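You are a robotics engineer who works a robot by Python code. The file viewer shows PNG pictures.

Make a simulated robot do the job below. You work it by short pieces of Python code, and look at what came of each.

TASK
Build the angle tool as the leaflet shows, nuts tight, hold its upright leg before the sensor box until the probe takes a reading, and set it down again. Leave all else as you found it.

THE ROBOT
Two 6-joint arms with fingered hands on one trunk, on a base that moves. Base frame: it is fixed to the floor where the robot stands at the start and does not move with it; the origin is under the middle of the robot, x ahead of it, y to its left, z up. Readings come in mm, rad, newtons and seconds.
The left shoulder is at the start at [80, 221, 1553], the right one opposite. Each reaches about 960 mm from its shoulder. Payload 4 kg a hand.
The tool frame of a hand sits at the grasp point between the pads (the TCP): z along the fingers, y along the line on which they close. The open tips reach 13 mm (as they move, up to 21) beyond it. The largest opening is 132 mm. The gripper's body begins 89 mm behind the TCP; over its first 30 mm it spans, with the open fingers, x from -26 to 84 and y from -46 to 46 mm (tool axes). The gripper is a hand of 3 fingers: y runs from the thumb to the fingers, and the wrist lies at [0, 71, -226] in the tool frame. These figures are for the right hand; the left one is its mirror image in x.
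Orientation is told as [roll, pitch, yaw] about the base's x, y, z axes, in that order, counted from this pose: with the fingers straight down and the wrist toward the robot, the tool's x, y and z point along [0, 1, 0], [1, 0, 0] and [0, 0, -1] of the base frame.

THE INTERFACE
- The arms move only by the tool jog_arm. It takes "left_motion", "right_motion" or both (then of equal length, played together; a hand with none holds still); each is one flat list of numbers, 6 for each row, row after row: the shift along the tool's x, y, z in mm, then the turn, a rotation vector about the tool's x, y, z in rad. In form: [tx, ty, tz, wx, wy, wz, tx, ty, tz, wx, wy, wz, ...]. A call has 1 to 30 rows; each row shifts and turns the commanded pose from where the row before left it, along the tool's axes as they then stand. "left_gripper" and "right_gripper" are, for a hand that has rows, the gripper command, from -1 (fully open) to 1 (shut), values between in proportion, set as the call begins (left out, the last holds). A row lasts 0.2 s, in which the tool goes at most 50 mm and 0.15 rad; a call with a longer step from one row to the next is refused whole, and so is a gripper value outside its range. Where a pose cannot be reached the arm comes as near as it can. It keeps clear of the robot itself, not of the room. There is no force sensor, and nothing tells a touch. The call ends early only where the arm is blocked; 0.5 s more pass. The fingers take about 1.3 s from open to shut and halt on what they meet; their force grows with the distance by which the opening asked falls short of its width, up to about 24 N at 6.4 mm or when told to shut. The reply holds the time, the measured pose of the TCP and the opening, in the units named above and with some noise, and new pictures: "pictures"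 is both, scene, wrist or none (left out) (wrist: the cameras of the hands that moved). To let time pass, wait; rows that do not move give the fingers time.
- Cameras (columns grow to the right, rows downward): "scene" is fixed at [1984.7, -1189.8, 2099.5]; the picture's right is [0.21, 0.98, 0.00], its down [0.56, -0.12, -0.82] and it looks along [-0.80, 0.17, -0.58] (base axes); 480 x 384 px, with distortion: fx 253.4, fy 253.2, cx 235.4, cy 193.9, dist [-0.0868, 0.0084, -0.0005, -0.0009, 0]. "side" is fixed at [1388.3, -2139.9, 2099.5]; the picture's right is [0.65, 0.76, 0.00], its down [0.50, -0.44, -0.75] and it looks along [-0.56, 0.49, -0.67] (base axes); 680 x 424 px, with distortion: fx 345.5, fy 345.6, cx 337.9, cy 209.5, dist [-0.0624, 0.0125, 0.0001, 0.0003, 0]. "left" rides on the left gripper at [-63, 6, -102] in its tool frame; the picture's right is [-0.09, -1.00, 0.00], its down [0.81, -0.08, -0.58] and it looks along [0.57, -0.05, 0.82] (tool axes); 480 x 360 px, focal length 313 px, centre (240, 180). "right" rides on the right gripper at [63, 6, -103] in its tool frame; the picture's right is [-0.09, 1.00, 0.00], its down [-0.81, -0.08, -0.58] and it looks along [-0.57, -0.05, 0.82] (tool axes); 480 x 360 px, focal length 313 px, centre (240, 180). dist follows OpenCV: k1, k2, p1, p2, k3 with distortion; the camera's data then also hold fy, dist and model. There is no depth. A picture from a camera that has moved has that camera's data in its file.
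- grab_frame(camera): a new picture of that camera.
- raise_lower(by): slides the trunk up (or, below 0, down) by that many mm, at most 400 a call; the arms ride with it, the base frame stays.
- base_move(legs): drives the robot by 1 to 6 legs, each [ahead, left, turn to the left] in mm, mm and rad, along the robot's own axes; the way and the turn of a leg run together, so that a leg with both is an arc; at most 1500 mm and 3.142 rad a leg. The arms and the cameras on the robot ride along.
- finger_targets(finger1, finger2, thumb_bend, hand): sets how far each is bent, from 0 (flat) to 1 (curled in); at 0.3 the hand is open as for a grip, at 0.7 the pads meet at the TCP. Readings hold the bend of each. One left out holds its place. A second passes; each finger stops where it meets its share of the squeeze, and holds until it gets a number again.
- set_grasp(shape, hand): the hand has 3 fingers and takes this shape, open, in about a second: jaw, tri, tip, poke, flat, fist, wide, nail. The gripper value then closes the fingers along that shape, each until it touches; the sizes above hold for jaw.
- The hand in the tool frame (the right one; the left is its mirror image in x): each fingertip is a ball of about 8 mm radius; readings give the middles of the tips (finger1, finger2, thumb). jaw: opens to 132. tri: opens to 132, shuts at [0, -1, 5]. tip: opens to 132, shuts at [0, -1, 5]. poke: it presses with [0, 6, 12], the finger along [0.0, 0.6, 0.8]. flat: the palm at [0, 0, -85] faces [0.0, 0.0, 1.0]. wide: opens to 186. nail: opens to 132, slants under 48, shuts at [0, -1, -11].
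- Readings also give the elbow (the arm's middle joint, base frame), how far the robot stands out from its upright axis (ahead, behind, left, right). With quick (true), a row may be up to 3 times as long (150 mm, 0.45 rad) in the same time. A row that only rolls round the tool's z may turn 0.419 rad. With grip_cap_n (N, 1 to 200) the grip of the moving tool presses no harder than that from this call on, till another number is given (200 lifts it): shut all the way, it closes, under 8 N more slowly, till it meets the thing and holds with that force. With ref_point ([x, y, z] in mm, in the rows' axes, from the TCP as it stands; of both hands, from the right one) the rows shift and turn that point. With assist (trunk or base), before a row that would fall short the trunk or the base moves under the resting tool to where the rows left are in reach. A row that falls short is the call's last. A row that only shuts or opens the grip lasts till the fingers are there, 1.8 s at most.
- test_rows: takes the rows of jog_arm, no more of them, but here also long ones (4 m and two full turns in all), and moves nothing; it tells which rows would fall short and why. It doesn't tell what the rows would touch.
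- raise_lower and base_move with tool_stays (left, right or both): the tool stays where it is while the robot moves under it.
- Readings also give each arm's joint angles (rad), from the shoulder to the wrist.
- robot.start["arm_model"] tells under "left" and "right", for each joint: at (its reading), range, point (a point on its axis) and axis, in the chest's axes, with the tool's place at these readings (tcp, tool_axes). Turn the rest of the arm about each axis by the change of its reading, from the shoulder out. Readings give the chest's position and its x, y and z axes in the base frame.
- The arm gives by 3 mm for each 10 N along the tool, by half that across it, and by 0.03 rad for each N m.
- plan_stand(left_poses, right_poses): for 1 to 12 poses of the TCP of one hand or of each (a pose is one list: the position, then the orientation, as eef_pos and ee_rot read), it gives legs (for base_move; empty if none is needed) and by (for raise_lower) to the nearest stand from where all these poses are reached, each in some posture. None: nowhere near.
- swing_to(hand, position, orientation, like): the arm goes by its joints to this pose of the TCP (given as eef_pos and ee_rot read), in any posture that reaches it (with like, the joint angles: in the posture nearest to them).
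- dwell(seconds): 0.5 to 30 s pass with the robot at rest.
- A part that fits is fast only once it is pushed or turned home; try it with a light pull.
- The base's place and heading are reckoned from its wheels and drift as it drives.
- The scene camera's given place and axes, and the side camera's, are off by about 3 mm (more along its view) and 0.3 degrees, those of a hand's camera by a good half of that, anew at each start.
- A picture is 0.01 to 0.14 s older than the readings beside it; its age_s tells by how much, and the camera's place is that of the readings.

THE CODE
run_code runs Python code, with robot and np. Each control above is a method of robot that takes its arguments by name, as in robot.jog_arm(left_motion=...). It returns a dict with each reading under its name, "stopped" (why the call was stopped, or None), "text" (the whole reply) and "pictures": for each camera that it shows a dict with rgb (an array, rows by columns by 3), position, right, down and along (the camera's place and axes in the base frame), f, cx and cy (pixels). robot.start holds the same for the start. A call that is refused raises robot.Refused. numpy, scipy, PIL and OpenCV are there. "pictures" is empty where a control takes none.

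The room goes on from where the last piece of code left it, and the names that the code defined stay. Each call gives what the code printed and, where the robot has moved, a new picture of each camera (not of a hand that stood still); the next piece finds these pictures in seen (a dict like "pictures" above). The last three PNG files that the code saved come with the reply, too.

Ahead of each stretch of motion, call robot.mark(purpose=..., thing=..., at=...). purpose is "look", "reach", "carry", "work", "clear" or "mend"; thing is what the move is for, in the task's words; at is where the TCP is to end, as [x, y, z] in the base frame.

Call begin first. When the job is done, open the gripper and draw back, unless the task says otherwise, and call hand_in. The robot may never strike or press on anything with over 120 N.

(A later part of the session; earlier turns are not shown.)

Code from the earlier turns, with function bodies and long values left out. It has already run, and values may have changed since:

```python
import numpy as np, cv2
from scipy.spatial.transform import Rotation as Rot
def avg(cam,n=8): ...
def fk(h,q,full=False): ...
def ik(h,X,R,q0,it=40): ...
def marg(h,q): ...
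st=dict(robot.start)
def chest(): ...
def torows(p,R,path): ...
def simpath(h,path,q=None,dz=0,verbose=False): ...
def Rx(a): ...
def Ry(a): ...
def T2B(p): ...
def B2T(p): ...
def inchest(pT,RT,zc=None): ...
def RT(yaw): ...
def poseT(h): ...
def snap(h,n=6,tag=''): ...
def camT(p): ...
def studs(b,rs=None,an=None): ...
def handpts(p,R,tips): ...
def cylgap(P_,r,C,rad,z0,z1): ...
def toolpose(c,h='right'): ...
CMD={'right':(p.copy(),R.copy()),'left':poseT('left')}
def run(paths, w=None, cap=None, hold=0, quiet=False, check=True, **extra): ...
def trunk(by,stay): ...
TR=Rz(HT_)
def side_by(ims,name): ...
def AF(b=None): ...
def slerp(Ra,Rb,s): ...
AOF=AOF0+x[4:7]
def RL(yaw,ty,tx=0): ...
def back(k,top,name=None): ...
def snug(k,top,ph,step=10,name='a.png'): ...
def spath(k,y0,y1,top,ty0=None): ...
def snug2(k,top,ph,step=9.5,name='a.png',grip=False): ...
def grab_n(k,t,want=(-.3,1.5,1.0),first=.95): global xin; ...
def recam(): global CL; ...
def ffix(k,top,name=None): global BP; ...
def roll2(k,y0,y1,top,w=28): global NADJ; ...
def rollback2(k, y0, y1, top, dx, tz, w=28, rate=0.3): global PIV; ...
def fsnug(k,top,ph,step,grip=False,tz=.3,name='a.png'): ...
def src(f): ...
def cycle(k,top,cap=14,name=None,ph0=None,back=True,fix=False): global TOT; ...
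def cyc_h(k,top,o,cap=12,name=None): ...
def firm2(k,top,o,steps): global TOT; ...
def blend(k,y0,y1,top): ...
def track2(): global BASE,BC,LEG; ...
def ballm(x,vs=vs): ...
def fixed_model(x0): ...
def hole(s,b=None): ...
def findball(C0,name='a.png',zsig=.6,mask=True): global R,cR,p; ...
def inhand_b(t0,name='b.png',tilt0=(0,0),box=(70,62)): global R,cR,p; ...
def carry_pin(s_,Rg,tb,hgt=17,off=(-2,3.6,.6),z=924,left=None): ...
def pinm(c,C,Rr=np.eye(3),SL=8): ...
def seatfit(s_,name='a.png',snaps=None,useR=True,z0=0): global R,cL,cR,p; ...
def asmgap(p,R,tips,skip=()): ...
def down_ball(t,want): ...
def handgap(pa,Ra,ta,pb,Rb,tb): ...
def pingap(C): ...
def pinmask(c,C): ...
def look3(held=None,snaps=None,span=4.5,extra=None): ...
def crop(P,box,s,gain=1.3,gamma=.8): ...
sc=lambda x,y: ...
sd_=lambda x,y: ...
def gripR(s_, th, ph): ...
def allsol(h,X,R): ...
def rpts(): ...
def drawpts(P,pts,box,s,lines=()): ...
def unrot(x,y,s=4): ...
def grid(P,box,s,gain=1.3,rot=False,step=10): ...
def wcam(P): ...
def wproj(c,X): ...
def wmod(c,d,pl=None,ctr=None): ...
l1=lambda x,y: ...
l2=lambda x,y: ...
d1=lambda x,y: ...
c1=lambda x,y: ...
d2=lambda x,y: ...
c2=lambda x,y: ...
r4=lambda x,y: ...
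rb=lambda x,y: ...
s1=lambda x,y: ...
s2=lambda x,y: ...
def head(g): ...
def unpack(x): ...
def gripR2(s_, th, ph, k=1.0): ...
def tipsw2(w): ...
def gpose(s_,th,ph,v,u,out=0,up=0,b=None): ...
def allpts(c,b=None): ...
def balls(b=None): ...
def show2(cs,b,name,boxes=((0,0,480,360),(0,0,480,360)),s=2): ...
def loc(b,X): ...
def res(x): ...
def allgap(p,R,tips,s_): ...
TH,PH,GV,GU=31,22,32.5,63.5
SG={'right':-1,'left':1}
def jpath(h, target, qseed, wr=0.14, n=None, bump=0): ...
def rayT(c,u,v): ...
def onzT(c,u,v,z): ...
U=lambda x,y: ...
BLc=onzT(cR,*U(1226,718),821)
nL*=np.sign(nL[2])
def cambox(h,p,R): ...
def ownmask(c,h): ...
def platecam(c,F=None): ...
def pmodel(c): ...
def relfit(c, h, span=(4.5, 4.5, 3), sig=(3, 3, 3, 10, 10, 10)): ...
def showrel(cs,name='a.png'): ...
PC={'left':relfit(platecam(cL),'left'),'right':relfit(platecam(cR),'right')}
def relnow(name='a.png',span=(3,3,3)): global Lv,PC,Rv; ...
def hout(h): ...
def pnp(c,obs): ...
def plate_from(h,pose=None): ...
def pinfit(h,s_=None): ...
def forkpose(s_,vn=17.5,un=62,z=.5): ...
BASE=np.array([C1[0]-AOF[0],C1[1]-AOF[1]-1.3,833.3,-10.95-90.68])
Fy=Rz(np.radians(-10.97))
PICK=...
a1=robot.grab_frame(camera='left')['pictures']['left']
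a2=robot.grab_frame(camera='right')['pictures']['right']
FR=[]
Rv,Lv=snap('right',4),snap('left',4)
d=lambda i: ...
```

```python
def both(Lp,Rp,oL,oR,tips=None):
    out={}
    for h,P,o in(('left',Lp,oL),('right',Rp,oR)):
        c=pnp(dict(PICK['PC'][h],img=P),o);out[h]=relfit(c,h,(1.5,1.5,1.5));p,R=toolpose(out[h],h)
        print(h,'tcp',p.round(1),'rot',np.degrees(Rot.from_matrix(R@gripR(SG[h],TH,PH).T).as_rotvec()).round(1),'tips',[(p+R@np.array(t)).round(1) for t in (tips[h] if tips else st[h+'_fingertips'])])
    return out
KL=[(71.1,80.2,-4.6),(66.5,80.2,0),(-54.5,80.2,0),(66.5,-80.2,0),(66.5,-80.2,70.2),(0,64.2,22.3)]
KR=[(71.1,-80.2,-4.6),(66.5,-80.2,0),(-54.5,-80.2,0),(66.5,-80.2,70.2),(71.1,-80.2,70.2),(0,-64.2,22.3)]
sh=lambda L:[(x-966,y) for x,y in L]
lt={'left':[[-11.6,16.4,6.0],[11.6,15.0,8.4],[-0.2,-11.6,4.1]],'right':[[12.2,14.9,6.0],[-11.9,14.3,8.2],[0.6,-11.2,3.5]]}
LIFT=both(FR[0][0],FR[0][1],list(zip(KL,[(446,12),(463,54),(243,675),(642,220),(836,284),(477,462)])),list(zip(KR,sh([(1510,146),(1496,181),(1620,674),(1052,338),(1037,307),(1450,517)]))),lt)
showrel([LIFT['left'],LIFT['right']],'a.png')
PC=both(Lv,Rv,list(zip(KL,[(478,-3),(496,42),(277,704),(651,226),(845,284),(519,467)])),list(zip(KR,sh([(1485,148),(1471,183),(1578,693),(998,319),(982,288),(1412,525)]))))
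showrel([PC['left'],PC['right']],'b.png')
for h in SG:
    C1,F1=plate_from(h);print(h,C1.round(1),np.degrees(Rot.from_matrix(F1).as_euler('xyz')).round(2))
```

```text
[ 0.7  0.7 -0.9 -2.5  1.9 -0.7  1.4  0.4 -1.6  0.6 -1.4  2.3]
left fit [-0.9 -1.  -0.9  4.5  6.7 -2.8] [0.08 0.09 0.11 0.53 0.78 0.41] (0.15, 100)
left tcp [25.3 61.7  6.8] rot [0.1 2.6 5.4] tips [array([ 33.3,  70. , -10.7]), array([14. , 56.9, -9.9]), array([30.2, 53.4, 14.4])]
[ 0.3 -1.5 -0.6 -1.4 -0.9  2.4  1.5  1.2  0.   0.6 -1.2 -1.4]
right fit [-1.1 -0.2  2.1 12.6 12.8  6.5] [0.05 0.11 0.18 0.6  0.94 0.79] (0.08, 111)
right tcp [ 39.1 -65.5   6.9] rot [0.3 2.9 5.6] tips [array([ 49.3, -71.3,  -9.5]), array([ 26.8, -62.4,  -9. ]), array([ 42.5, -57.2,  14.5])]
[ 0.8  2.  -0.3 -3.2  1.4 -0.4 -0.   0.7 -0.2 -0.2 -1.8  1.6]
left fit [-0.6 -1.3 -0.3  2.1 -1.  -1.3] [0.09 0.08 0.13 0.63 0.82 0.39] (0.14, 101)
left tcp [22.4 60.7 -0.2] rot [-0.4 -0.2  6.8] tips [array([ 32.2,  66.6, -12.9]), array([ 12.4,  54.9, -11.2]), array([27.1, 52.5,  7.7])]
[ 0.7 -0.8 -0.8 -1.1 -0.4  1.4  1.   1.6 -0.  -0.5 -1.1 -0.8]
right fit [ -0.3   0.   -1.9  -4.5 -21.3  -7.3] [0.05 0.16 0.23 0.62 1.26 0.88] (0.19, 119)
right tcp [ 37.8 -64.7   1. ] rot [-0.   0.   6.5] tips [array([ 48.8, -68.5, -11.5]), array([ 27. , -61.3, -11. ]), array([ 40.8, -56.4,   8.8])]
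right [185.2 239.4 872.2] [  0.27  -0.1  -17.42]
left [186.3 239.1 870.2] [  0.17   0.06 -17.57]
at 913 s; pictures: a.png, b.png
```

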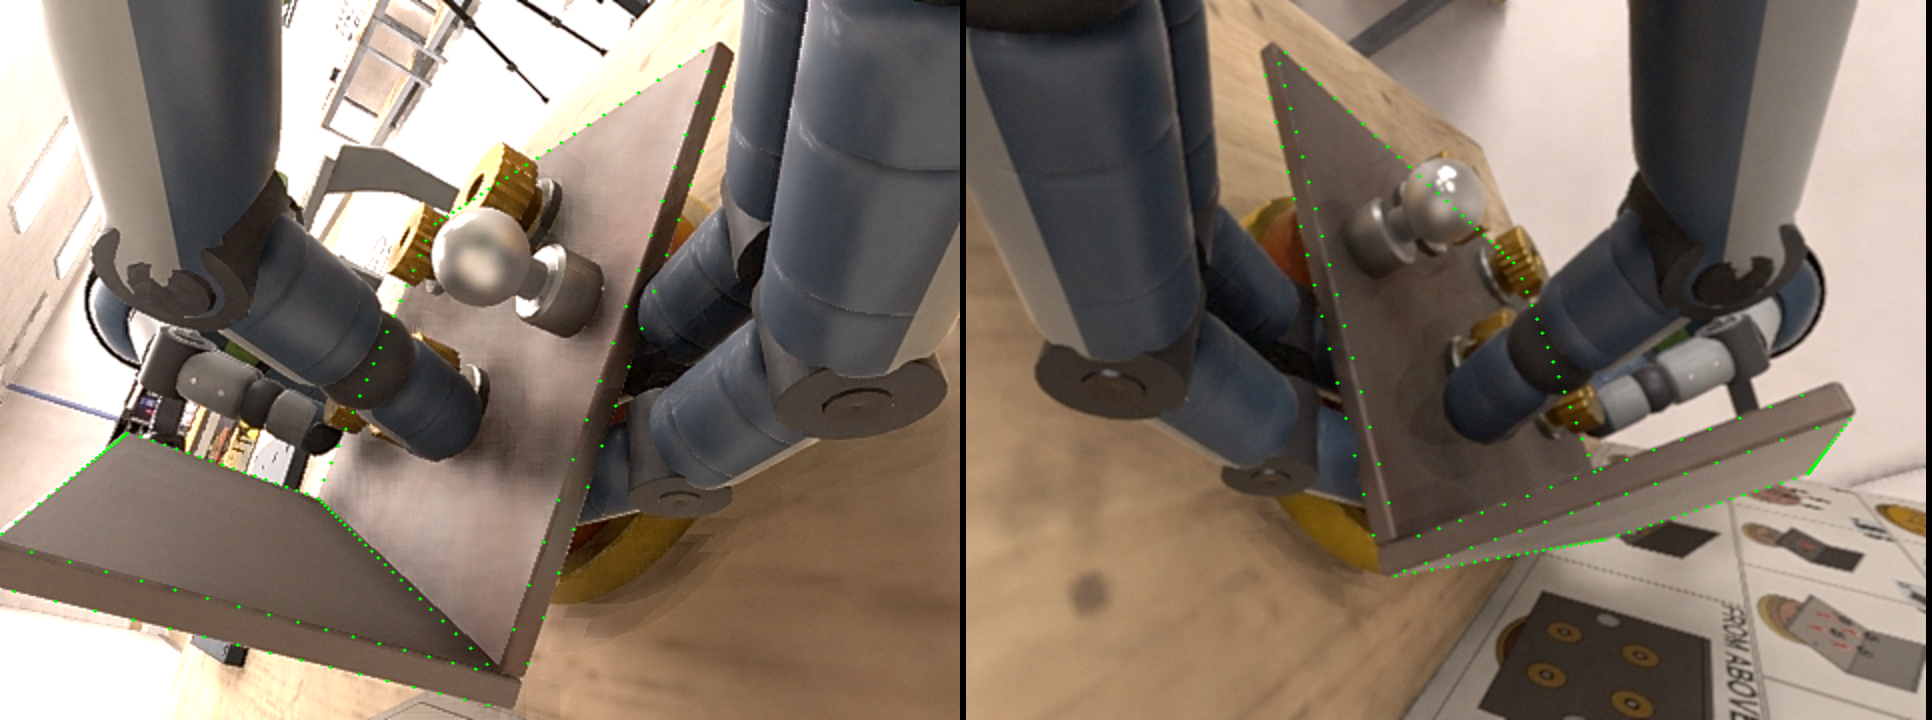

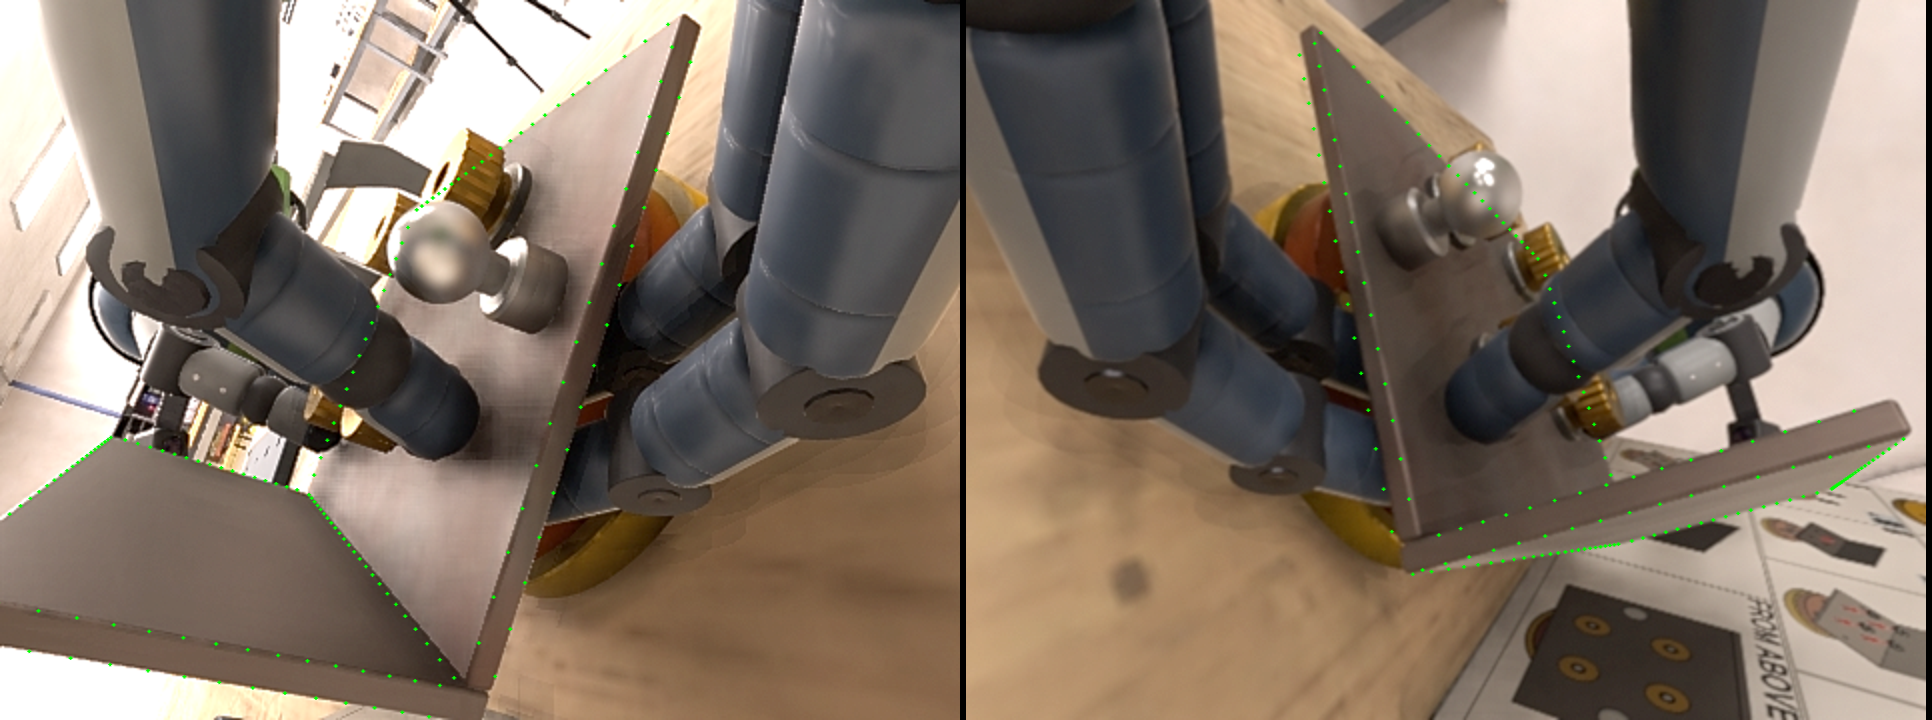

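```python
for i,h in enumerate(('left','right')):
    Pn=Lv if h=='left' else Rv
    print(h,'lifted',np.array([B2T(f[i]['position']) for f in FR]).round(1).tolist(),'now',B2T(Pn['position']).round(1),'pick',B2T(PICK['PC'][h]['img']['position']).round(1))
    M1=np.array([FR[0][i][k] for k in('right','down','along')]).T;M0=np.array([Pn[k] for k in('right','down','along')]).T
    print('  turn',Fy.T@TR.T@Rot.from_matrix(M1@M0.T).as_rotvec()*1000)
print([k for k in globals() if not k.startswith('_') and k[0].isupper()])
print(robot.start['text'][:3000])
```

```text
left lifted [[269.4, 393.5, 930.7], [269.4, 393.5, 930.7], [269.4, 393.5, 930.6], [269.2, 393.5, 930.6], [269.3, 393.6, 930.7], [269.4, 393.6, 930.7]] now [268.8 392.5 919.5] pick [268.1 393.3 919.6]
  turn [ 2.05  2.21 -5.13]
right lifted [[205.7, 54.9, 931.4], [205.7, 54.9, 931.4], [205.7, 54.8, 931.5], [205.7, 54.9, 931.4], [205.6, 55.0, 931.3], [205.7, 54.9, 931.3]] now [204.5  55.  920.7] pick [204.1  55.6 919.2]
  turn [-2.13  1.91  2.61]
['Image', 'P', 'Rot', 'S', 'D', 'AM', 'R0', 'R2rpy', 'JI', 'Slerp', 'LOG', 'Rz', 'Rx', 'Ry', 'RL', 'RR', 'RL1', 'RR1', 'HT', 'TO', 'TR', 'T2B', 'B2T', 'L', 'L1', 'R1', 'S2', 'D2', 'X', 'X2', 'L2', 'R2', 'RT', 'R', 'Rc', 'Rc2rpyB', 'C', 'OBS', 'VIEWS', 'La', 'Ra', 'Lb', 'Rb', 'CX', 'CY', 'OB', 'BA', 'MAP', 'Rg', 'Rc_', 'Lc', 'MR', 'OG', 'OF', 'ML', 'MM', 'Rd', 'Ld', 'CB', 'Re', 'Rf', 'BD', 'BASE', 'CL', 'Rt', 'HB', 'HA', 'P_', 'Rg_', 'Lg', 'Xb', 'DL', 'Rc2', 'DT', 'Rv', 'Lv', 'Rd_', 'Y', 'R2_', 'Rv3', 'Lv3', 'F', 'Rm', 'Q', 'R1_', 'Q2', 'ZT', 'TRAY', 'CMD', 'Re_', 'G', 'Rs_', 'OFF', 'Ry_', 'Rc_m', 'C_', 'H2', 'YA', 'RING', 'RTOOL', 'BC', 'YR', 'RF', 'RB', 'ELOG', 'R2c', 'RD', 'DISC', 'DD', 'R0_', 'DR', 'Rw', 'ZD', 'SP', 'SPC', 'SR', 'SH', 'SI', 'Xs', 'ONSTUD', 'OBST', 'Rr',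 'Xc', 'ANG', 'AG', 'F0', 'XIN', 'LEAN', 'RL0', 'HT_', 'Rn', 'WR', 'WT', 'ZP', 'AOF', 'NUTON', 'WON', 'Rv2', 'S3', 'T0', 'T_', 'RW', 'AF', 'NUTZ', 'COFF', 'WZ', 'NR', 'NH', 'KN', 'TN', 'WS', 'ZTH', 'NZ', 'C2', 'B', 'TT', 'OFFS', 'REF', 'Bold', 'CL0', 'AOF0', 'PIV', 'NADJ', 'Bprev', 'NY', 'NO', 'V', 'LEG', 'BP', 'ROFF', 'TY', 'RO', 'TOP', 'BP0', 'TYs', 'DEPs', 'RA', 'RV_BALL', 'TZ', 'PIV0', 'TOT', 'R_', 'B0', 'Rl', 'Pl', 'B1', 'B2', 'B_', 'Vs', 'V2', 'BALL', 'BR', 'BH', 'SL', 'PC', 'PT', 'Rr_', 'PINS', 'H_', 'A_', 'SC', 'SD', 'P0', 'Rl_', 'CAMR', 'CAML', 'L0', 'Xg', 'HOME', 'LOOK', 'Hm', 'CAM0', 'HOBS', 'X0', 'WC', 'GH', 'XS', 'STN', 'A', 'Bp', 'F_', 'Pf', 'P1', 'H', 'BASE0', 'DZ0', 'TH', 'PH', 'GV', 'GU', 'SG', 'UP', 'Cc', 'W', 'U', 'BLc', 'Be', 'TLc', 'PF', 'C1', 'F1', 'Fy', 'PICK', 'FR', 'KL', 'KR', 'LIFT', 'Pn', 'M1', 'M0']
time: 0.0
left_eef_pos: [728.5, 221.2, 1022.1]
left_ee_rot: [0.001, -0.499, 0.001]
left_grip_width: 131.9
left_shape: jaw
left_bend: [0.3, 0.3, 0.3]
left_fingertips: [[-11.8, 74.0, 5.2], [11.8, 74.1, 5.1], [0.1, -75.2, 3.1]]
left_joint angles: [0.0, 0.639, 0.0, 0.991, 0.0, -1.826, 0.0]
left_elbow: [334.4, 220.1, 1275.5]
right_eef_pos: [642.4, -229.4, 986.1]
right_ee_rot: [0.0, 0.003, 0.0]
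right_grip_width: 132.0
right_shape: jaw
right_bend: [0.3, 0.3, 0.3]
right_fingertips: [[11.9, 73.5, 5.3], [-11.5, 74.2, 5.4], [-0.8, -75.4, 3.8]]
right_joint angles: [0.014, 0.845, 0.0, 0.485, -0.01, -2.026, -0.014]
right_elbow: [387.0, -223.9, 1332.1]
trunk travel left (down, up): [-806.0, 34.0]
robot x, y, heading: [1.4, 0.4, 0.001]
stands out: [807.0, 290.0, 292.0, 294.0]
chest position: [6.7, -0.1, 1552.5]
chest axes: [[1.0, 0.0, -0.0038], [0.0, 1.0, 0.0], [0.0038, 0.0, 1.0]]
at 913 s; pictures: none, as the robot has not moved
```

```python
cs=[plate_from(h) for h in SG];C1=(cs[0][0]+cs[1][0])/2;yaw=-17.5
BASE=np.array([C1[0]-AOF[0],C1[1]-AOF[1],833.6,yaw-90.68]);NUTZ={k:890. for k in range(4)};C,F=AF()
def poseA(z=40,u=0,flip=True,lean=0):
    R=Ry(np.radians(lean))@RT(180 if flip else 0);return np.array([68.8,u,z])-R@np.array([0,-.5,4.5]),R
def poseB(v=-44,z=-14.6,th=39,ph=90,y=15,u=0):
    R=gripR(1,th,ph);return np.array([v,u,z])-R@np.array([0,y,5.3]),R
inT=lambda pr:(AF()[0]+AF()[1]@pr[0],AF()[1]@pr[1])
for zc in(1440,1490,1520):
    print('zc',zc)
    for fl in(True,False):
        print('  A',fl,[(q.round(2).tolist(),round(marg('right',q),2)) for q in allsol('right',*inchest(*inT(poseA(flip=fl)),zc))])
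    for ph in(90,75):
        print('  B',ph,[(q.round(2).tolist(),round(marg('left',q),2)) for q in allsol('left',*inchest(*inT(poseB(ph=ph)),zc))])
def allgap2(p,R,tips):
    g=asmgap(p,R,tips);P_,r=handpts(p,R,tips);z=BASE[2]
    g['shank']=min(cylgap(P_,r,hole(s),3.5,hole(s)[2]-10,hole(s)[2]-4.6).min() for s in(-1,1))
    g['disc']=cylgap(P_,r,BASE[:3],60,z,z+12.3).min();g['base']=cylgap(P_,r,BASE[:3],65,z-12.6,z).min();g['table']=(P_[:,2]-r).min()-(z-12.6)
    g['spacer']=min(cylgap(P_,r,s,9,z+12,z+32.6).min() for s in studs(BASE))
    ks=[k for k in g if k[0]=='s' and k[1].isdigit()];g['nut']=min(g.pop(k) for k in ks);g['pin']=min(g.pop('p1'),g.pop('p-1'))
    return {k:round(float(v),1) for k,v in g.items()}
for th in(35,39,43): print(th,allgap2(*inT(poseB(th=th)),[[-12,15,5.3],[12,15,5.3],[0,-45,5]]))
for z in(30,40,50): print(z,allgap2(*inT(poseA(z)),tipsw2(30)))
```

```text
zc 1440
  A True [([-0.36, 0.32, 0.0, 1.5, -0.32, -1.19, -2.64], np.float64(0.36)), ([-0.36, 0.32, 0.0, 1.5, 2.82, 1.19, 0.5], np.float64(0.04))]
  A False []
  B 90 [([-0.86, -0.13, 0.0, 1.5, -1.81, -0.77, -1.26], np.float64(1.01)), ([-0.86, -0.13, 0.0, 1.5, 1.34, 0.77, 1.88], np.float64(1.01))]
  B 75 [([-0.7, -0.21, 0.0, 1.57, 0.98, 0.39, 2.19], np.float64(0.81)), ([-0.7, -0.21, 0.0, 1.57, -2.16, -0.39, -0.95], np.float64(0.71))]
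zc 1490
  A True [([-0.36, 0.31, 0.0, 1.36, -0.34, -1.06, -2.59], np.float64(0.41)), ([-0.36, 0.31, 0.0, 1.36, 2.8, 1.06, 0.55], np.float64(0.06))]
  A False [([-0.26, 0.84, 0.0, 0.46, 0.25, -1.96, 0.38], np.float64(0.05)), ([-0.26, 0.84, 0.0, 0.46, -2.89, 1.95, -2.76], np.float64(-0.03)), ([-0.26, 1.08, 0.0, -0.04, -2.91, 1.7, -2.82], np.float64(-0.07)), ([-0.26, 1.08, 0.0, -0.04, 0.24, -1.7, 0.32], np.float64(-0.08))]
  B 90 [([-0.86, -0.08, 0.0, 1.29, 1.19, 0.82, 2.09], np.float64(0.91)), ([-0.86, -0.08, 0.0, 1.29, -1.95, -0.82, -1.05], np.float64(0.91))]
  B 75 [([-0.7, -0.15, 0.0, 1.37, 0.74, 0.49, 2.46], np.float64(0.54)), ([-0.7, -0.15, 0.0, 1.37, -2.4, -0.49, -0.68], np.float64(0.46))]
zc 1520
  A True [([-0.36, 0.31, 0.0, 1.27, -0.36, -0.97, -2.56], np.float64(0.45)), ([-0.36, 0.31, 0.0, 1.27, 2.78, 0.97, 0.59], np.float64(0.08))]
  A False []
  B 90 [([-0.86, -0.03, 0.0, 1.14, -2.04, -0.86, -0.93], np.float64(0.83)), ([-0.86, -0.03, 0.0, 1.14, 1.1, 0.86, 2.21], np.float64(0.79))]
  B 75 [([-0.7, -0.11, 0.0, 1.22, 0.63, 0.57, 2.58], np.float64(0.42)), ([-0.7, -0.11, 0.0, 1.22, -2.51, -0.57, -0.56], np.float64(0.35))]
35 {'leg': 68.3, 'plate': 2.0, 'shank': 56.9, 'disc': -0.9, 'base': 10.1, 'table': 22.5, 'spacer': 6.7, 'nut': 10.0, 'pin': 49.1}
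39 {'leg': 65.0, 'plate': 2.0, 'shank': 56.9, 'disc': 0.3, 'base': 11.7, 'table': 24.0, 'spacer': 6.7, 'nut': 10.0, 'pin': 48.3}
43 {'leg': 61.8, 'plate': 2.0, 'shank': 56.9, 'disc': 1.3, 'base': 13.2, 'table': 25.6, 'spacer': 6.7, 'nut': 10.0, 'pin': 47.7}
30 {'leg': 12.2, 'plate': 21.5, 'shank': 65.7, 'disc': 46.4, 'base': 58.7, 'table': 71.3, 'spacer': 29.5, 'nut': 7.5, 'pin': 47.0}
40 {'leg': 12.2, 'plate': 31.5, 'shank': 71.1, 'disc': 56.4, 'base': 68.7, 'table': 81.3, 'spacer': 38.8, 'nut': 15.3, 'pin': 51.3}
50 {'leg': 12.2, 'plate': 41.5, 'shank': 77.0, 'disc': 66.4, 'base': 78.7, 'table': 91.3, 'spacer': 48.3, 'nut': 24.4, 'pin': 56.1}
at 913 s; pictures: none, as the robot has not moved
```

```python
def poseA(z=40,u=0,flip=False,lean=0,side=0):
    # lean>0: the hand leans toward the robot; side>0: toward the right
    R=Ry(-np.radians(lean))@Rx(np.radians(side))@RT(180 if flip else 0);return np.array([68.8,u,z])-R@np.array([0,-.5,4.5]),R
for zc in(1440,1480,1520):
  for side in(0,15,30):
    row=[]
    for lean in(0,6,12,18):
        q,ok=ik('right',*inchest(*inT(poseA(lean=lean,side=side)),zc),[-.2,.6,0,.8,.5,-1.8,.4],100);row.append('%5.2f'%marg('right',q) if ok else ' -9  ')
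    print(zc,side,row,q.round(2))
print(poseA(lean=10,side=15)[1].round(2))
```

```text
1440 0 ['-0.17', '-0.16', '-0.14', '-0.09'] [-0.31  0.5   0.    1.25  0.18 -2.1   0.48]
1440 15 ['-0.16', '-0.14', '-0.10', '-0.05'] [-0.2   0.44  0.    1.32  0.35 -2.06  0.3 ]
1440 30 ['-0.13', '-0.10', '-0.06', '-0.01'] [-0.1   0.41  0.    1.3   0.53 -2.02  0.11]
1480 0 ['-0.01', '-0.04', '-0.02', ' 0.03'] [-0.31  0.49  0.    1.14  0.17 -1.98  0.46]
1480 15 ['-0.03', '-0.03', ' 0.01', ' 0.06'] [-0.2   0.43  0.    1.21  0.34 -1.95  0.26]
1480 30 ['-0.01', ' 0.01', ' 0.04', ' 0.09'] [-0.1   0.41  0.    1.18  0.51 -1.91  0.04]
1520 0 [' -9  ', ' 0.13', ' 0.12', ' 0.15'] [-0.31  0.51  0.    1.    0.16 -1.86  0.44]
1520 15 [' 0.18', ' 0.11', ' 0.13', ' 0.17'] [-0.2   0.45  0.    1.08  0.32 -1.83  0.22]
1520 30 [' 0.23', ' 0.14', ' 0.16', ' 0.21'] [-0.1   0.43  0.    1.03  0.49 -1.8  -0.02]
[[-0.04  0.98  0.17]
 [ 0.97  0.    0.26]
 [ 0.25  0.17 -0.95]]
at 913 s; pictures: none, as the robot has not moved
```

```python
ZC1=1580.;ZC2=1480.;THB=42
A0=inT(poseA(40,flip=True));B0_=inT(poseB(th=THB));C,F=AF()
Aup=(A0[0]+[0,0,ZC1-ZC2],A0[1]);Bup=(B0_[0]-F[:,0]*42+[0,0,ZC1-ZC2],B0_[1])
out={h:(CMD[h][0]+hout(h)*45+[0,0,ZC1-1440],CMD[h][1]) for h in SG}
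c,Cc=chest();c=np.array([c[0],c[1],ZC1]);QE={}
for h,tgt,seed in(('right',Aup,[-0.36,0.31,0.0,1.36,-0.34,-1.06,-2.59]),('left',Bup,[-0.86,-0.08,0.0,1.29,1.19,0.82,2.09])):
    qs,ok=ik(h,*inchest(*out[h],ZC1),np.array(st[h+'_joint angles']),80);qe,ok2=ik(h,*inchest(*tgt,ZC1),seed,80);QE[h]=qe;print(h,qs.round(2),qe.round(2),ok,ok2,marg(h,qe))
    for t in np.linspace(0,1,11):
        x,r,pp,aa=fk(h,qs+(qe-qs)*t,True);p,R=B2T(c+Cc@x),TR.T@Cc@r
        print('   ',round(t,2),p.round(0),R[:,2].round(2),'wrist',B2T(c+Cc@pp[4]).round(0),'gap',min(allgap2(p,R,tipsw2(20)).values()),'leaflet',((np.vstack([cambox(h,p,R),handpts(p,R,tipsw2(20))[0]])-BLc)@nL).min().round(0))
```

```text
right [ 0.36  0.2   0.    1.01  1.73 -1.6   1.22] [-0.36  0.31  0.    1.39 -0.34 -1.08 -2.6 ] True True 0.3975225782442231
    0.0 [ 179.  130. 1011.] [ 0.47  0.72 -0.52] wrist [  54.  -63. 1066.] gap 60.6 leaflet 168.0
    0.1 [211. 130. 988.] [ 0.58  0.52 -0.63] wrist [  79.  -42. 1082.] gap 31.3 leaflet 129.0
    0.2 [243. 133. 985.] [ 0.7   0.38 -0.6 ] wrist [ 101.  -18. 1099.] gap 29.0 leaflet 102.0
    0.3 [270. 149. 996.] [ 0.8   0.34 -0.49] wrist [ 122.    9. 1116.] gap 48.7 leaflet 85.0
    0.4 [ 287.  178. 1013.] [ 0.83  0.43 -0.36] wrist [ 140.   38. 1133.] gap 50.7 leaflet 78.0
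    0.5 [ 289.  216. 1024.] [ 0.75  0.59 -0.3 ] wrist [ 155.   68. 1151.] gap 45.6 leaflet 82.0
    0.6 [ 278.  252. 1025.] [ 0.58  0.74 -0.34] wrist [ 167.  101. 1169.] gap 43.1 leaflet 95.0
    0.7 [ 261.  273. 1015.] [ 0.35  0.79 -0.5 ] wrist [ 176.  134. 1186.] gap 45.4 leaflet 102.0
    0.8 [ 245.  274. 1002.] [ 0.14  0.68 -0.72] wrist [ 182.  169. 1204.] gap 41.1 leaflet 106.0
    0.9 [240. 253. 998.] [ 0.01  0.4  -0.92] wrist [ 184.  204. 1223.] gap 41.1 leaflet 105.0
    1.0 [ 251.  219. 1015.] [-0.  0. -1.] wrist [ 183.  240. 1241.] gap 63.2 leaflet 104.0
left [ 0.12  0.12  0.    1.12  1.81 -1.38  1.2 ] [-0.94 -0.17  0.    1.45  1.36  0.86  1.93] True True 0.9261099992566515
    0.0 [ 220.  336. 1011.] [ 0.16 -0.84 -0.52] wrist [ 176.  562. 1066.] gap 74.4 leaflet 111.0
    0.1 [215. 308. 982.] [ 0.17 -0.77 -0.61] wrist [ 160.  522. 1065.] gap 51.5 leaflet 109.0
    0.2 [207. 285. 957.] [ 0.19 -0.69 -0.7 ] wrist [ 141.  486. 1064.] gap 29.7 leaflet 114.0
    0.3 [197. 269. 937.] [ 0.21 -0.61 -0.76] wrist [ 118.  452. 1064.] gap 13.2 leaflet 118.0
    0.4 [186. 258. 922.] [ 0.25 -0.53 -0.81] wrist [  92.  422. 1064.] gap 8.6 leaflet 123.0
    0.5 [175. 251. 913.] [ 0.31 -0.45 -0.84] wrist [  64.  396. 1064.] gap 0.3 leaflet 130.0
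    0.6 [163. 248. 911.] [ 0.37 -0.38 -0.84] wrist [  34.  374. 1064.] gap -0.9 leaflet 138.0
    0.7 [152. 249. 917.] [ 0.45 -0.33 -0.83] wrist [   2.  356. 1065.] gap 8.1 leaflet 151.0
    0.8 [139. 251. 929.] [ 0.53 -0.28 -0.8 ] wrist [ -30.  343. 1066.] gap 25.0 leaflet 167.0
    0.9 [125. 256. 947.] [ 0.62 -0.25 -0.74] wrist [ -63.  333. 1068.] gap 47.3 leaflet 189.0
    1.0 [109. 263. 971.] [ 0.71 -0.22 -0.67] wrist [ -96.  328. 1069.] gap 74.1 leaflet 216.0
at 913 s; pictures: none, as the robot has not moved
```

```python
C,F=AF();paths={}
for h in SG:
    pc,Rc=CMD[h];e=hout(h)*45+(F[:,0]*3 if h=='left' else 0)
    paths[h]=[(pc+e*f+(F[:,0]*1.5 if h=='left' else 0),Rc) for f in(0,.15,.55,1)]
    print(h,[min(allgap(p,R,tipsw2(15),SG[h]).values()) for p,R in paths[h]])
robot.mark(purpose='mend',thing='angle tool',at=[float(x) for x in T2B(paths['right'][-1][0]+[0,0,140])])
r=run(paths,w=15,cap=200)
for h in SG: print(st[h+'_bend'])
Rv,Lv=snap('right',4),snap('left',4)
for h in SG: PC[h]=dict(PC[h],o=PC[h]['o']+F.T@(paths[h][-1][0]-paths[h][0][0]))
relnow(span=(4.5,4.5,3))
for h in SG:
    C1,F1=plate_from(h);print(h,C1.round(1),np.degrees(Rot.from_matrix(F1).as_euler('xyz')).round(2))
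```

```text
right [2.9, 2.9, 2.9, 10.7]
left [0.9, 2.0, 2.9, 8.7]
right T [177.81 128.98 871.4 ] rpy [  -0.11   59.13 -123.17] w 15.2 q [ 0.36  0.18  1.04  1.73 -1.61  1.23] tips [[12.3, 15.2, 5.1], [-12.2, 15.5, 5.1], [0.2, -16.6, 4.2]] zc 1440.4 t 915.2
left T [220.3  333.68 870.8 ] rpy [ -0.11  59.01 100.98] w 15.1 q [ 0.12  0.11  1.14  1.81 -1.36  1.2 ] tips [[-11.7, 16.0, 4.6], [12.0, 15.9, 4.3], [0.8, -17.5, 4.6]] zc 1440.4 t 915.2
[0.66, 0.66, 0.65]
[0.65, 0.66, 0.66]
left fit [ 1.5  0.   0.1 -5.6 -0.4 -0.3] [0.13 0.11 0.16 0.72 0.79 0.46] (0.24, 130)
right fit [-1.3 -1.2 -0.5  2.8 -1.8  6.3] [0.09 0.26 0.27 0.67 1.24 0.63] (0.17, 125)
right tcp [  24.9 -109.2    0.6] rot vs plan (deg v,u,z) [-0.1  0.3  6.2] tips [array([  35.7, -115.9,  -15.1]), array([  12. , -109.3,  -15.3]), array([ 28.4, -97.5,  12.6])]
left tcp [  4.8 100.2   0.1] rot vs plan (deg v,u,z) [-0.4 -0.1  6.5] tips [array([ 13. , 109.5, -16.1]), array([ -7.9,  98.3, -15.8]), array([10.2, 88.5, 12.8])]
right [186.4 240.6 871.2] [  0.25  -0.27 -17.24]
left [185.8 239.5 870. ] [  0.43   0.05 -17.4 ]
at 915 s; pictures: scene, right, left, side, a.png
```

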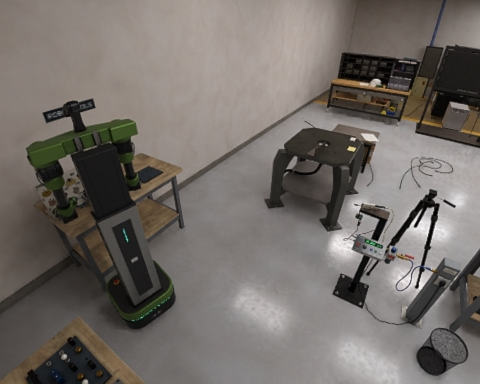

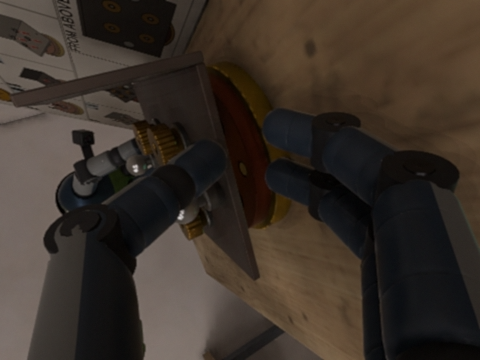

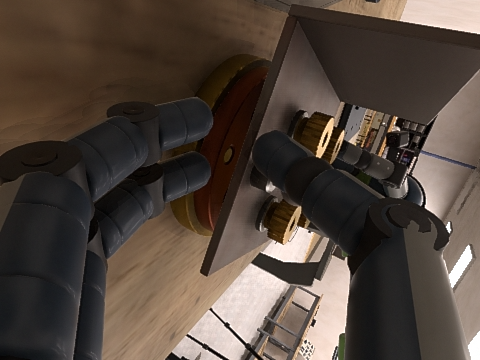

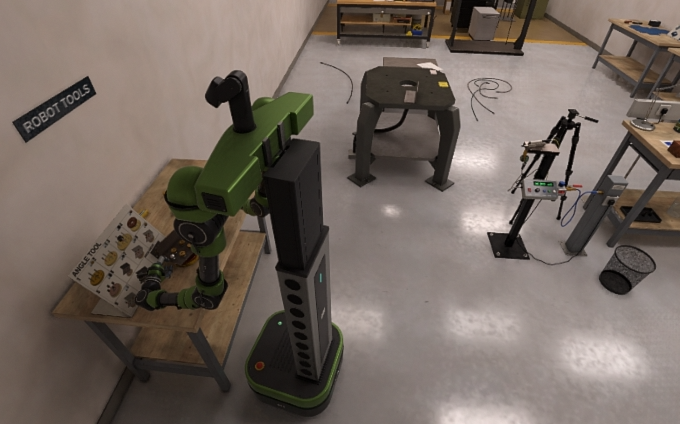

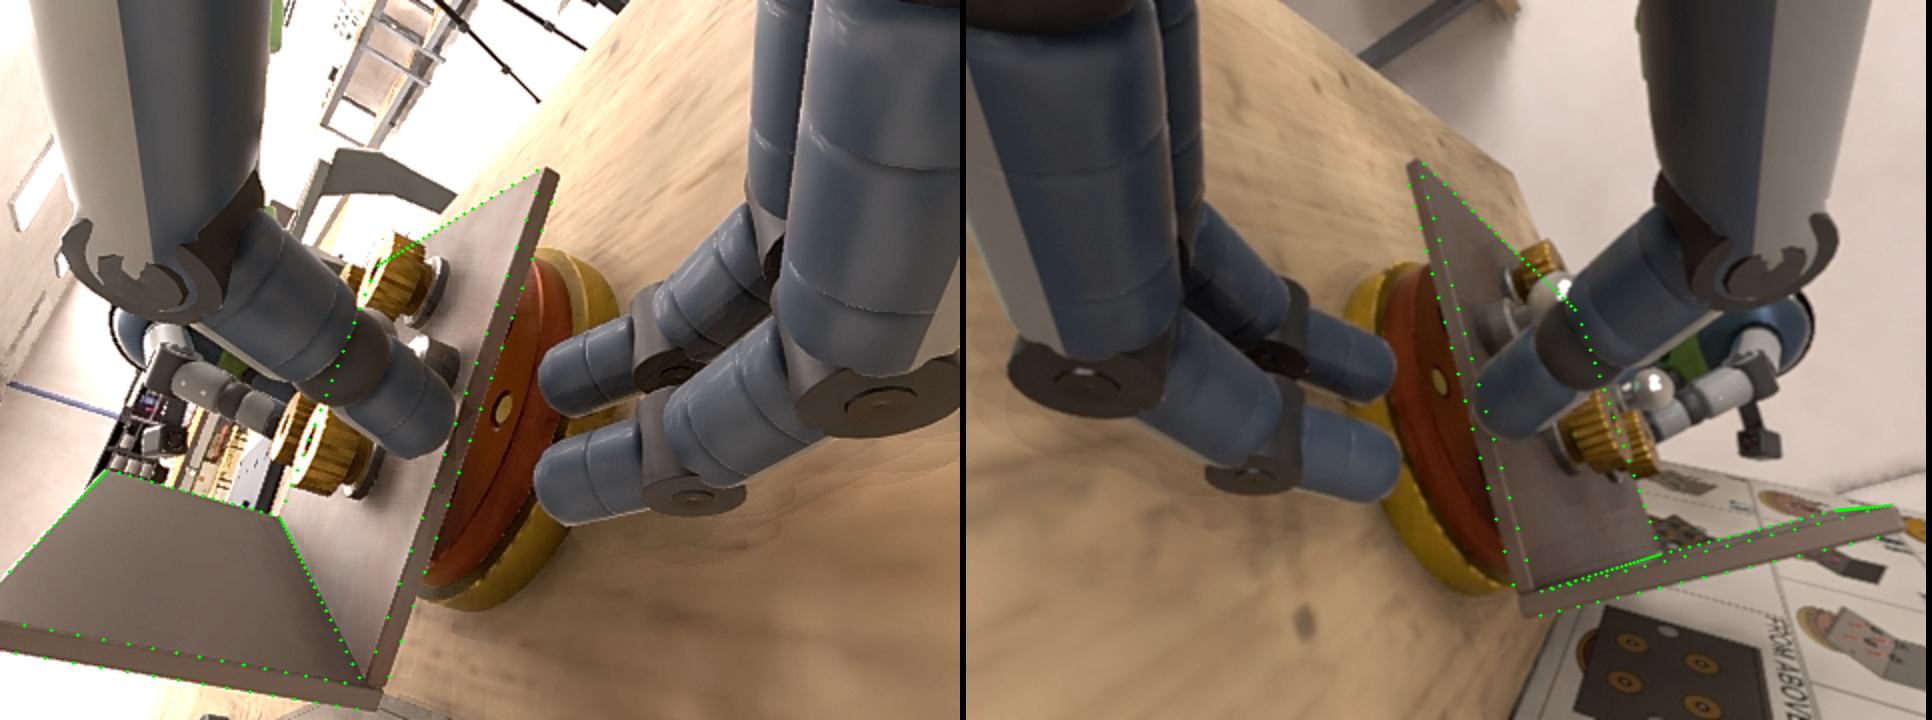

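```python
trunk(140,None)
def wpath(h,target,qseed,n,bump=0,side=np.zeros(3),ret=False):
    # wrist joints run evenly; shoulder and elbow keep the TCP on a gentle curve
    c,Cc=chest();qe,ok=ik(h,*inchest(*target),qseed,80);assert ok
    p0,R0_=CMD[h];qs,ok=ik(h,*inchest(p0,R0_),np.array(st[h+'_joint angles']),40);ts=np.linspace(0,1,121);Ps=[];Qs=[];q=qs.copy()
    for t in ts:
        P=p0+(target[0]-p0)*t+(np.array([0,0,bump])+side)*np.sin(np.pi*t);X=inchest(P,R0_)[0];q[4:]=(qs+(qe-qs)*t)[4:]
        for k in range(20):
            x,r,pp,aa=fk(h,q,True)
            if np.linalg.norm(X-x)<.01: break
            J=np.cross(aa[:3],x-pp[:3]).T;q[[0,1,3]]+=np.linalg.solve(J.T@J+1*np.eye(3),J.T@(X-x))
        Ps.append((P,TR.T@Cc@fk(h,q)[1]));Qs.append(q.copy())
    s=np.r_[0,np.cumsum([np.linalg.norm(Rot.from_matrix(a[1].T@b_[1]).as_rotvec()) for a,b_ in zip(Ps[:-1],Ps[1:])])];print(h,'turn',s[-1].round(2),'margin',min(marg(h,q) for q in Qs).round(2))
    out=[]
    for k in range(1,n+1):
        i=np.interp(s[-1]*k/n,s,np.arange(121));i0=min(int(i),119);f=i-i0
        out.append((Ps[i0][0]*(1-f)+Ps[i0+1][0]*f,slerp(Ps[i0][1],Ps[i0+1][1],f)))
    out[-1]=target;return out
BASE=np.array([186.1-AOF[0],240.0-AOF[1],833.5,-17.32-90.68]);C,F=AF()
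A0=inT(poseA(40,flip=True));B0_=inT(poseB(th=THB))
Aup=(A0[0]+[0,0,100],A0[1]);Bup=(B0_[0]-F[:,0]*42+[0,0,100],B0_[1])
pr=wpath('right',Aup,QE['right'],30,bump=15);pl=wpath('left',Bup,QE['left'],30,bump=10,side=-F[:,0]*30)
for h,path in(('right',pr),('left',pl)): print(h,min(min(allgap2(p,R,tipsw2(30)).values()) for p,R in path))
def body(h,p,R): return np.vstack([handpts(p,R,tipsw2(30))[0],cambox(h,p,R),p+np.array([[0,0,-100],[0,0,-140],[0,26,-172],[0,71,-226]])@R.T])
print([int(np.linalg.norm(body('right',*a)[:,None]-body('left',*b_)[None],axis=2).min()) for a,b_ in zip(pr,pl)])
```

```text
time: 917.5
left T [ 220.38  332.9  1010.3 ] rpy [ -0.11  59.01 100.98] w 15.1 q [ 0.12  0.11  1.15  1.81 -1.36  1.2 ] tips [[-11.7, 16.0, 4.6], [12.0, 15.9, 4.3], [0.8, -17.5, 4.6]] zc 1577.8 t 917.5
  cmd-read [3.56 2.22 0.17]
right T [ 177.9   128.06 1012.1 ] rpy [  -0.11   59.13 -123.17] w 15.2 q [ 0.36  0.18  1.04  1.73 -1.61  1.23] tips [[12.3, 15.2, 5.1], [-12.2, 15.5, 5.1], [0.2, -16.6, 4.2]] zc 1577.8 t 917.5
  cmd-read [ 1.33  1.76 -1.59]
right turn 5.45 margin 0.39
left turn 1.18 margin 0.64
right 53.4
left 72.7
[174, 167, 160, 153, 147, 140, 134, 129, 125, 123, 122, 123, 124, 126, 127, 128, 123, 119, 115, 111, 107, 103, 100, 97, 96, 95, 95, 96, 98, 100]
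at 918 s; pictures: scene, right, left, side
```

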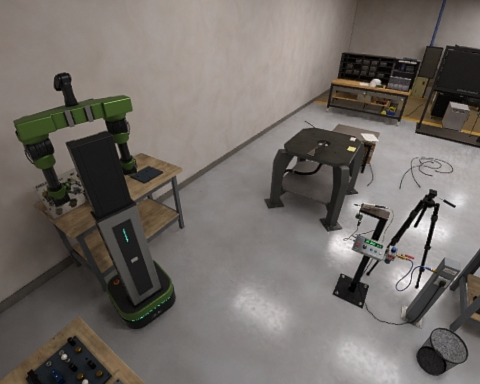

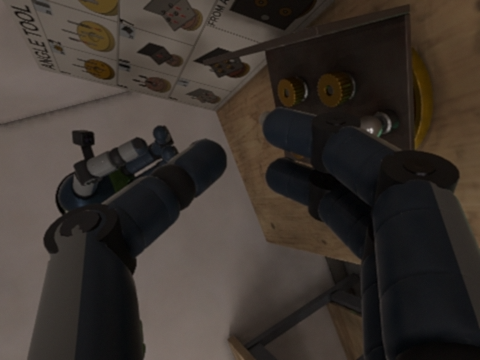

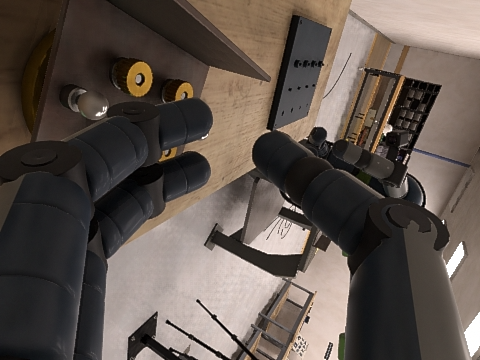

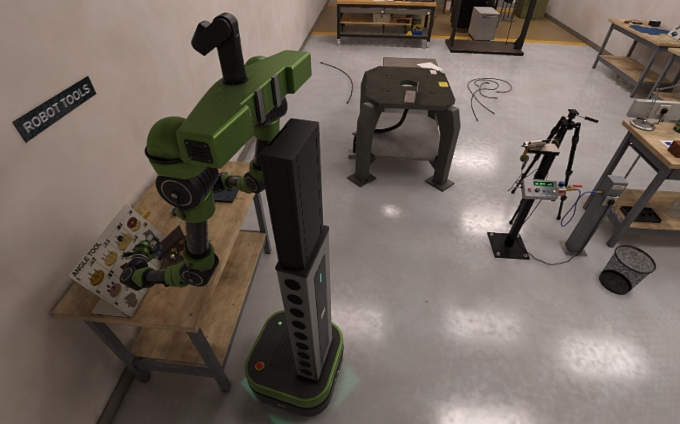

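```python
pr=wpath('right',Aup,QE['right'],38,bump=15);pl=wpath('left',Bup,QE['left'],19,bump=10,side=-F[:,0]*30)
t=robot.test_rows(right_motion=torows(*CMD['right'],pr[:19]),left_motion=torows(*CMD['left'],pl));print(t['text'][:900])
ms,q=simpath('left',[(T2B(a),TR@b_) for a,b_ in pl],verbose=True)
ms,q=simpath('right',[(T2B(a),TR@b_) for a,b_ in pr]);print(min(ms),q)
print(max(np.linalg.norm(np.array(torows(*CMD['right'],pr)).reshape(-1,6)[:,3:],axis=1)))
```

```text
right turn 5.45 margin 0.39
left turn 1.18 margin 0.64
every row is in reach
left fingertips at the last pose, as now bent (base frame): [[147.0, -1944.0, 956.0], [137.0, -1923.0, 956.0], [123.0, -1943.0, 981.0]]
right fingertips at the last pose, as now bent (base frame): [[3.0, -1961.0, 1045.0], [-19.0, -1955.0, 1038.0], [3.0, -1951.0, 1013.0]]
[ 0.1   0.07  0.    1.22  1.79 -1.28  1.23] 0.72
[ 0.07  0.01  0.    1.31  1.78 -1.19  1.26] 0.81
[ 0.04 -0.05  0.    1.39  1.76 -1.1   1.29] 0.91
[ 0.01 -0.1   0.    1.46  1.74 -1.    1.32] 1.0
[-0.03 -0.14  0.    1.52  1.72 -0.9   1.35] 1.01
[-0.07 -0.18  0.    1.58  1.7  -0.8   1.38] 0.97
[-0.12 -0.22  0.    1.63  1.67 -0.69  1.42] 0.93
[-0.18 -0.25  0.    1.67  1.65 -0.57  1.46] 0.9
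[-0.25 -0.28  0.    1.7   1.63 -0.45  1.5 ] 0.87
[-0.32 -0.3   0.    1.72  1.6  -0.32  1.54] 0.84
[-0.4  -0.31  0.    1.73  1.57 -0.18  1.58] 0.83
[-0.48 -0.32  0.    1.73  1.55 -0.04  1.63] 0.83
[-0.56 -0.32  0.    1.72  1.52  0.1   1.68] 0.83
[-0.64 -0.31  0.    1.7   1.49  0.24  1.72] 0.84
[-0.71 -0.29  0.    1.67  1.46  0.38  1.76] 0.86
[-0.78 -0.27  0.    1.63  1.44  0.51  1.81] 0.88
[-0.84 -0.24  0.    1.58  1.41  0.63  1.85] 0.91
[-0.89 -0.21  0.    1.52  1.39  0.75  1.88] 0.94
[-0.94 -0.17  0.    1.46  1.37  0.86  1.92] 0.92
0.39 [-0.36  0.31  0.    1.4  -0.33 -1.09 -2.61]
0.14348860142538117
at 918 s; pictures: scene, side
```

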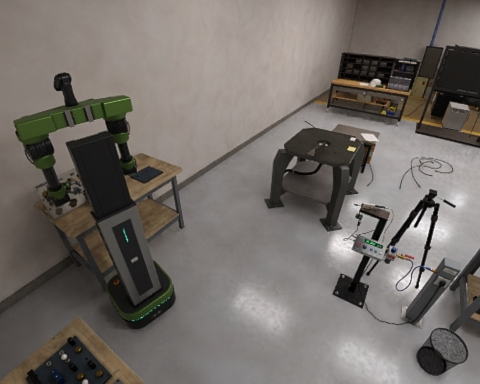

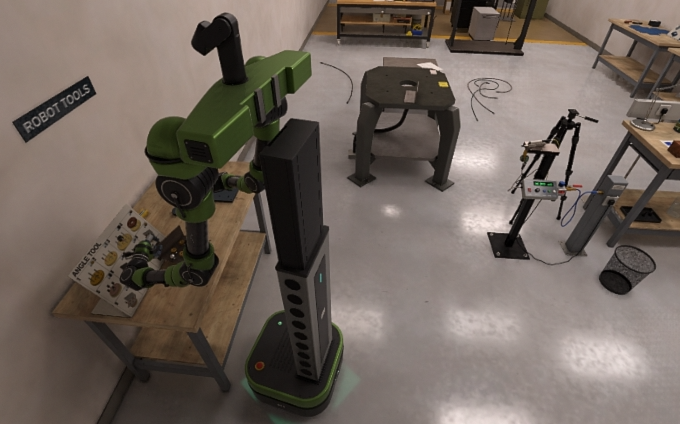

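```python
robot.mark(purpose='reach',thing='angle tool',at=[float(x) for x in T2B(A0[0])])
r=run({'right':pr[:19],'left':pl},w={'right':30})
if not r.get('stopped') and np.abs(np.array(st['left_joint angles'])-QE['left']).max()<.3:
    r=run({'right':pr[19:]})
Rv,Lv=snap('right',8),snap('left',8);cR,cL=camT(Rv),camT(Lv)
show2((cL,cR),BASE,'a.png')
for h in SG: print(h,CMD[h][0]-poseT(h)[0],Rot.from_matrix(CMD[h][1]@poseT(h)[1].T).as_rotvec())
```

```text
right T [ 216.24  176.7  1029.6 ] rpy [ 50.19 -66.23 -18.42] w 29.5 q [ 0.1   0.    1.52  0.64 -1.33 -0.81] tips [[11.9, 23.9, 5.1], [-11.3, 22.6, 4.1], [0.3, -23.9, 4.3]] zc 1579.3 t 921.9
left T [106.11 262.68 970.6 ] rpy [ -0.23  48.13 162.57] w 15.1 q [-0.96 -0.18  1.46  1.37  0.88  1.92] tips [[-11.7, 16.0, 4.6], [12.0, 15.9, 4.3], [0.8, -17.5, 4.6]] zc 1579.3 t 921.9
right T [ 249.37  218.68 1016.4 ] rpy [ -0.06   0.23 162.8 ] w 29.5 q [-0.36  0.29  1.42 -0.34 -1.09 -2.61] tips [[11.9, 23.9, 5.1], [-11.3, 22.6, 4.1], [0.3, -23.9, 4.3]] zc 1580.3 t 926.3
right [ 1.93  0.99 -1.2 ] [ 0.  0. -0.]
left [ 1.53  0.59 -0.61] [-0.  0.  0.]
at 926 s; pictures: scene, right, left, side, a.png
```

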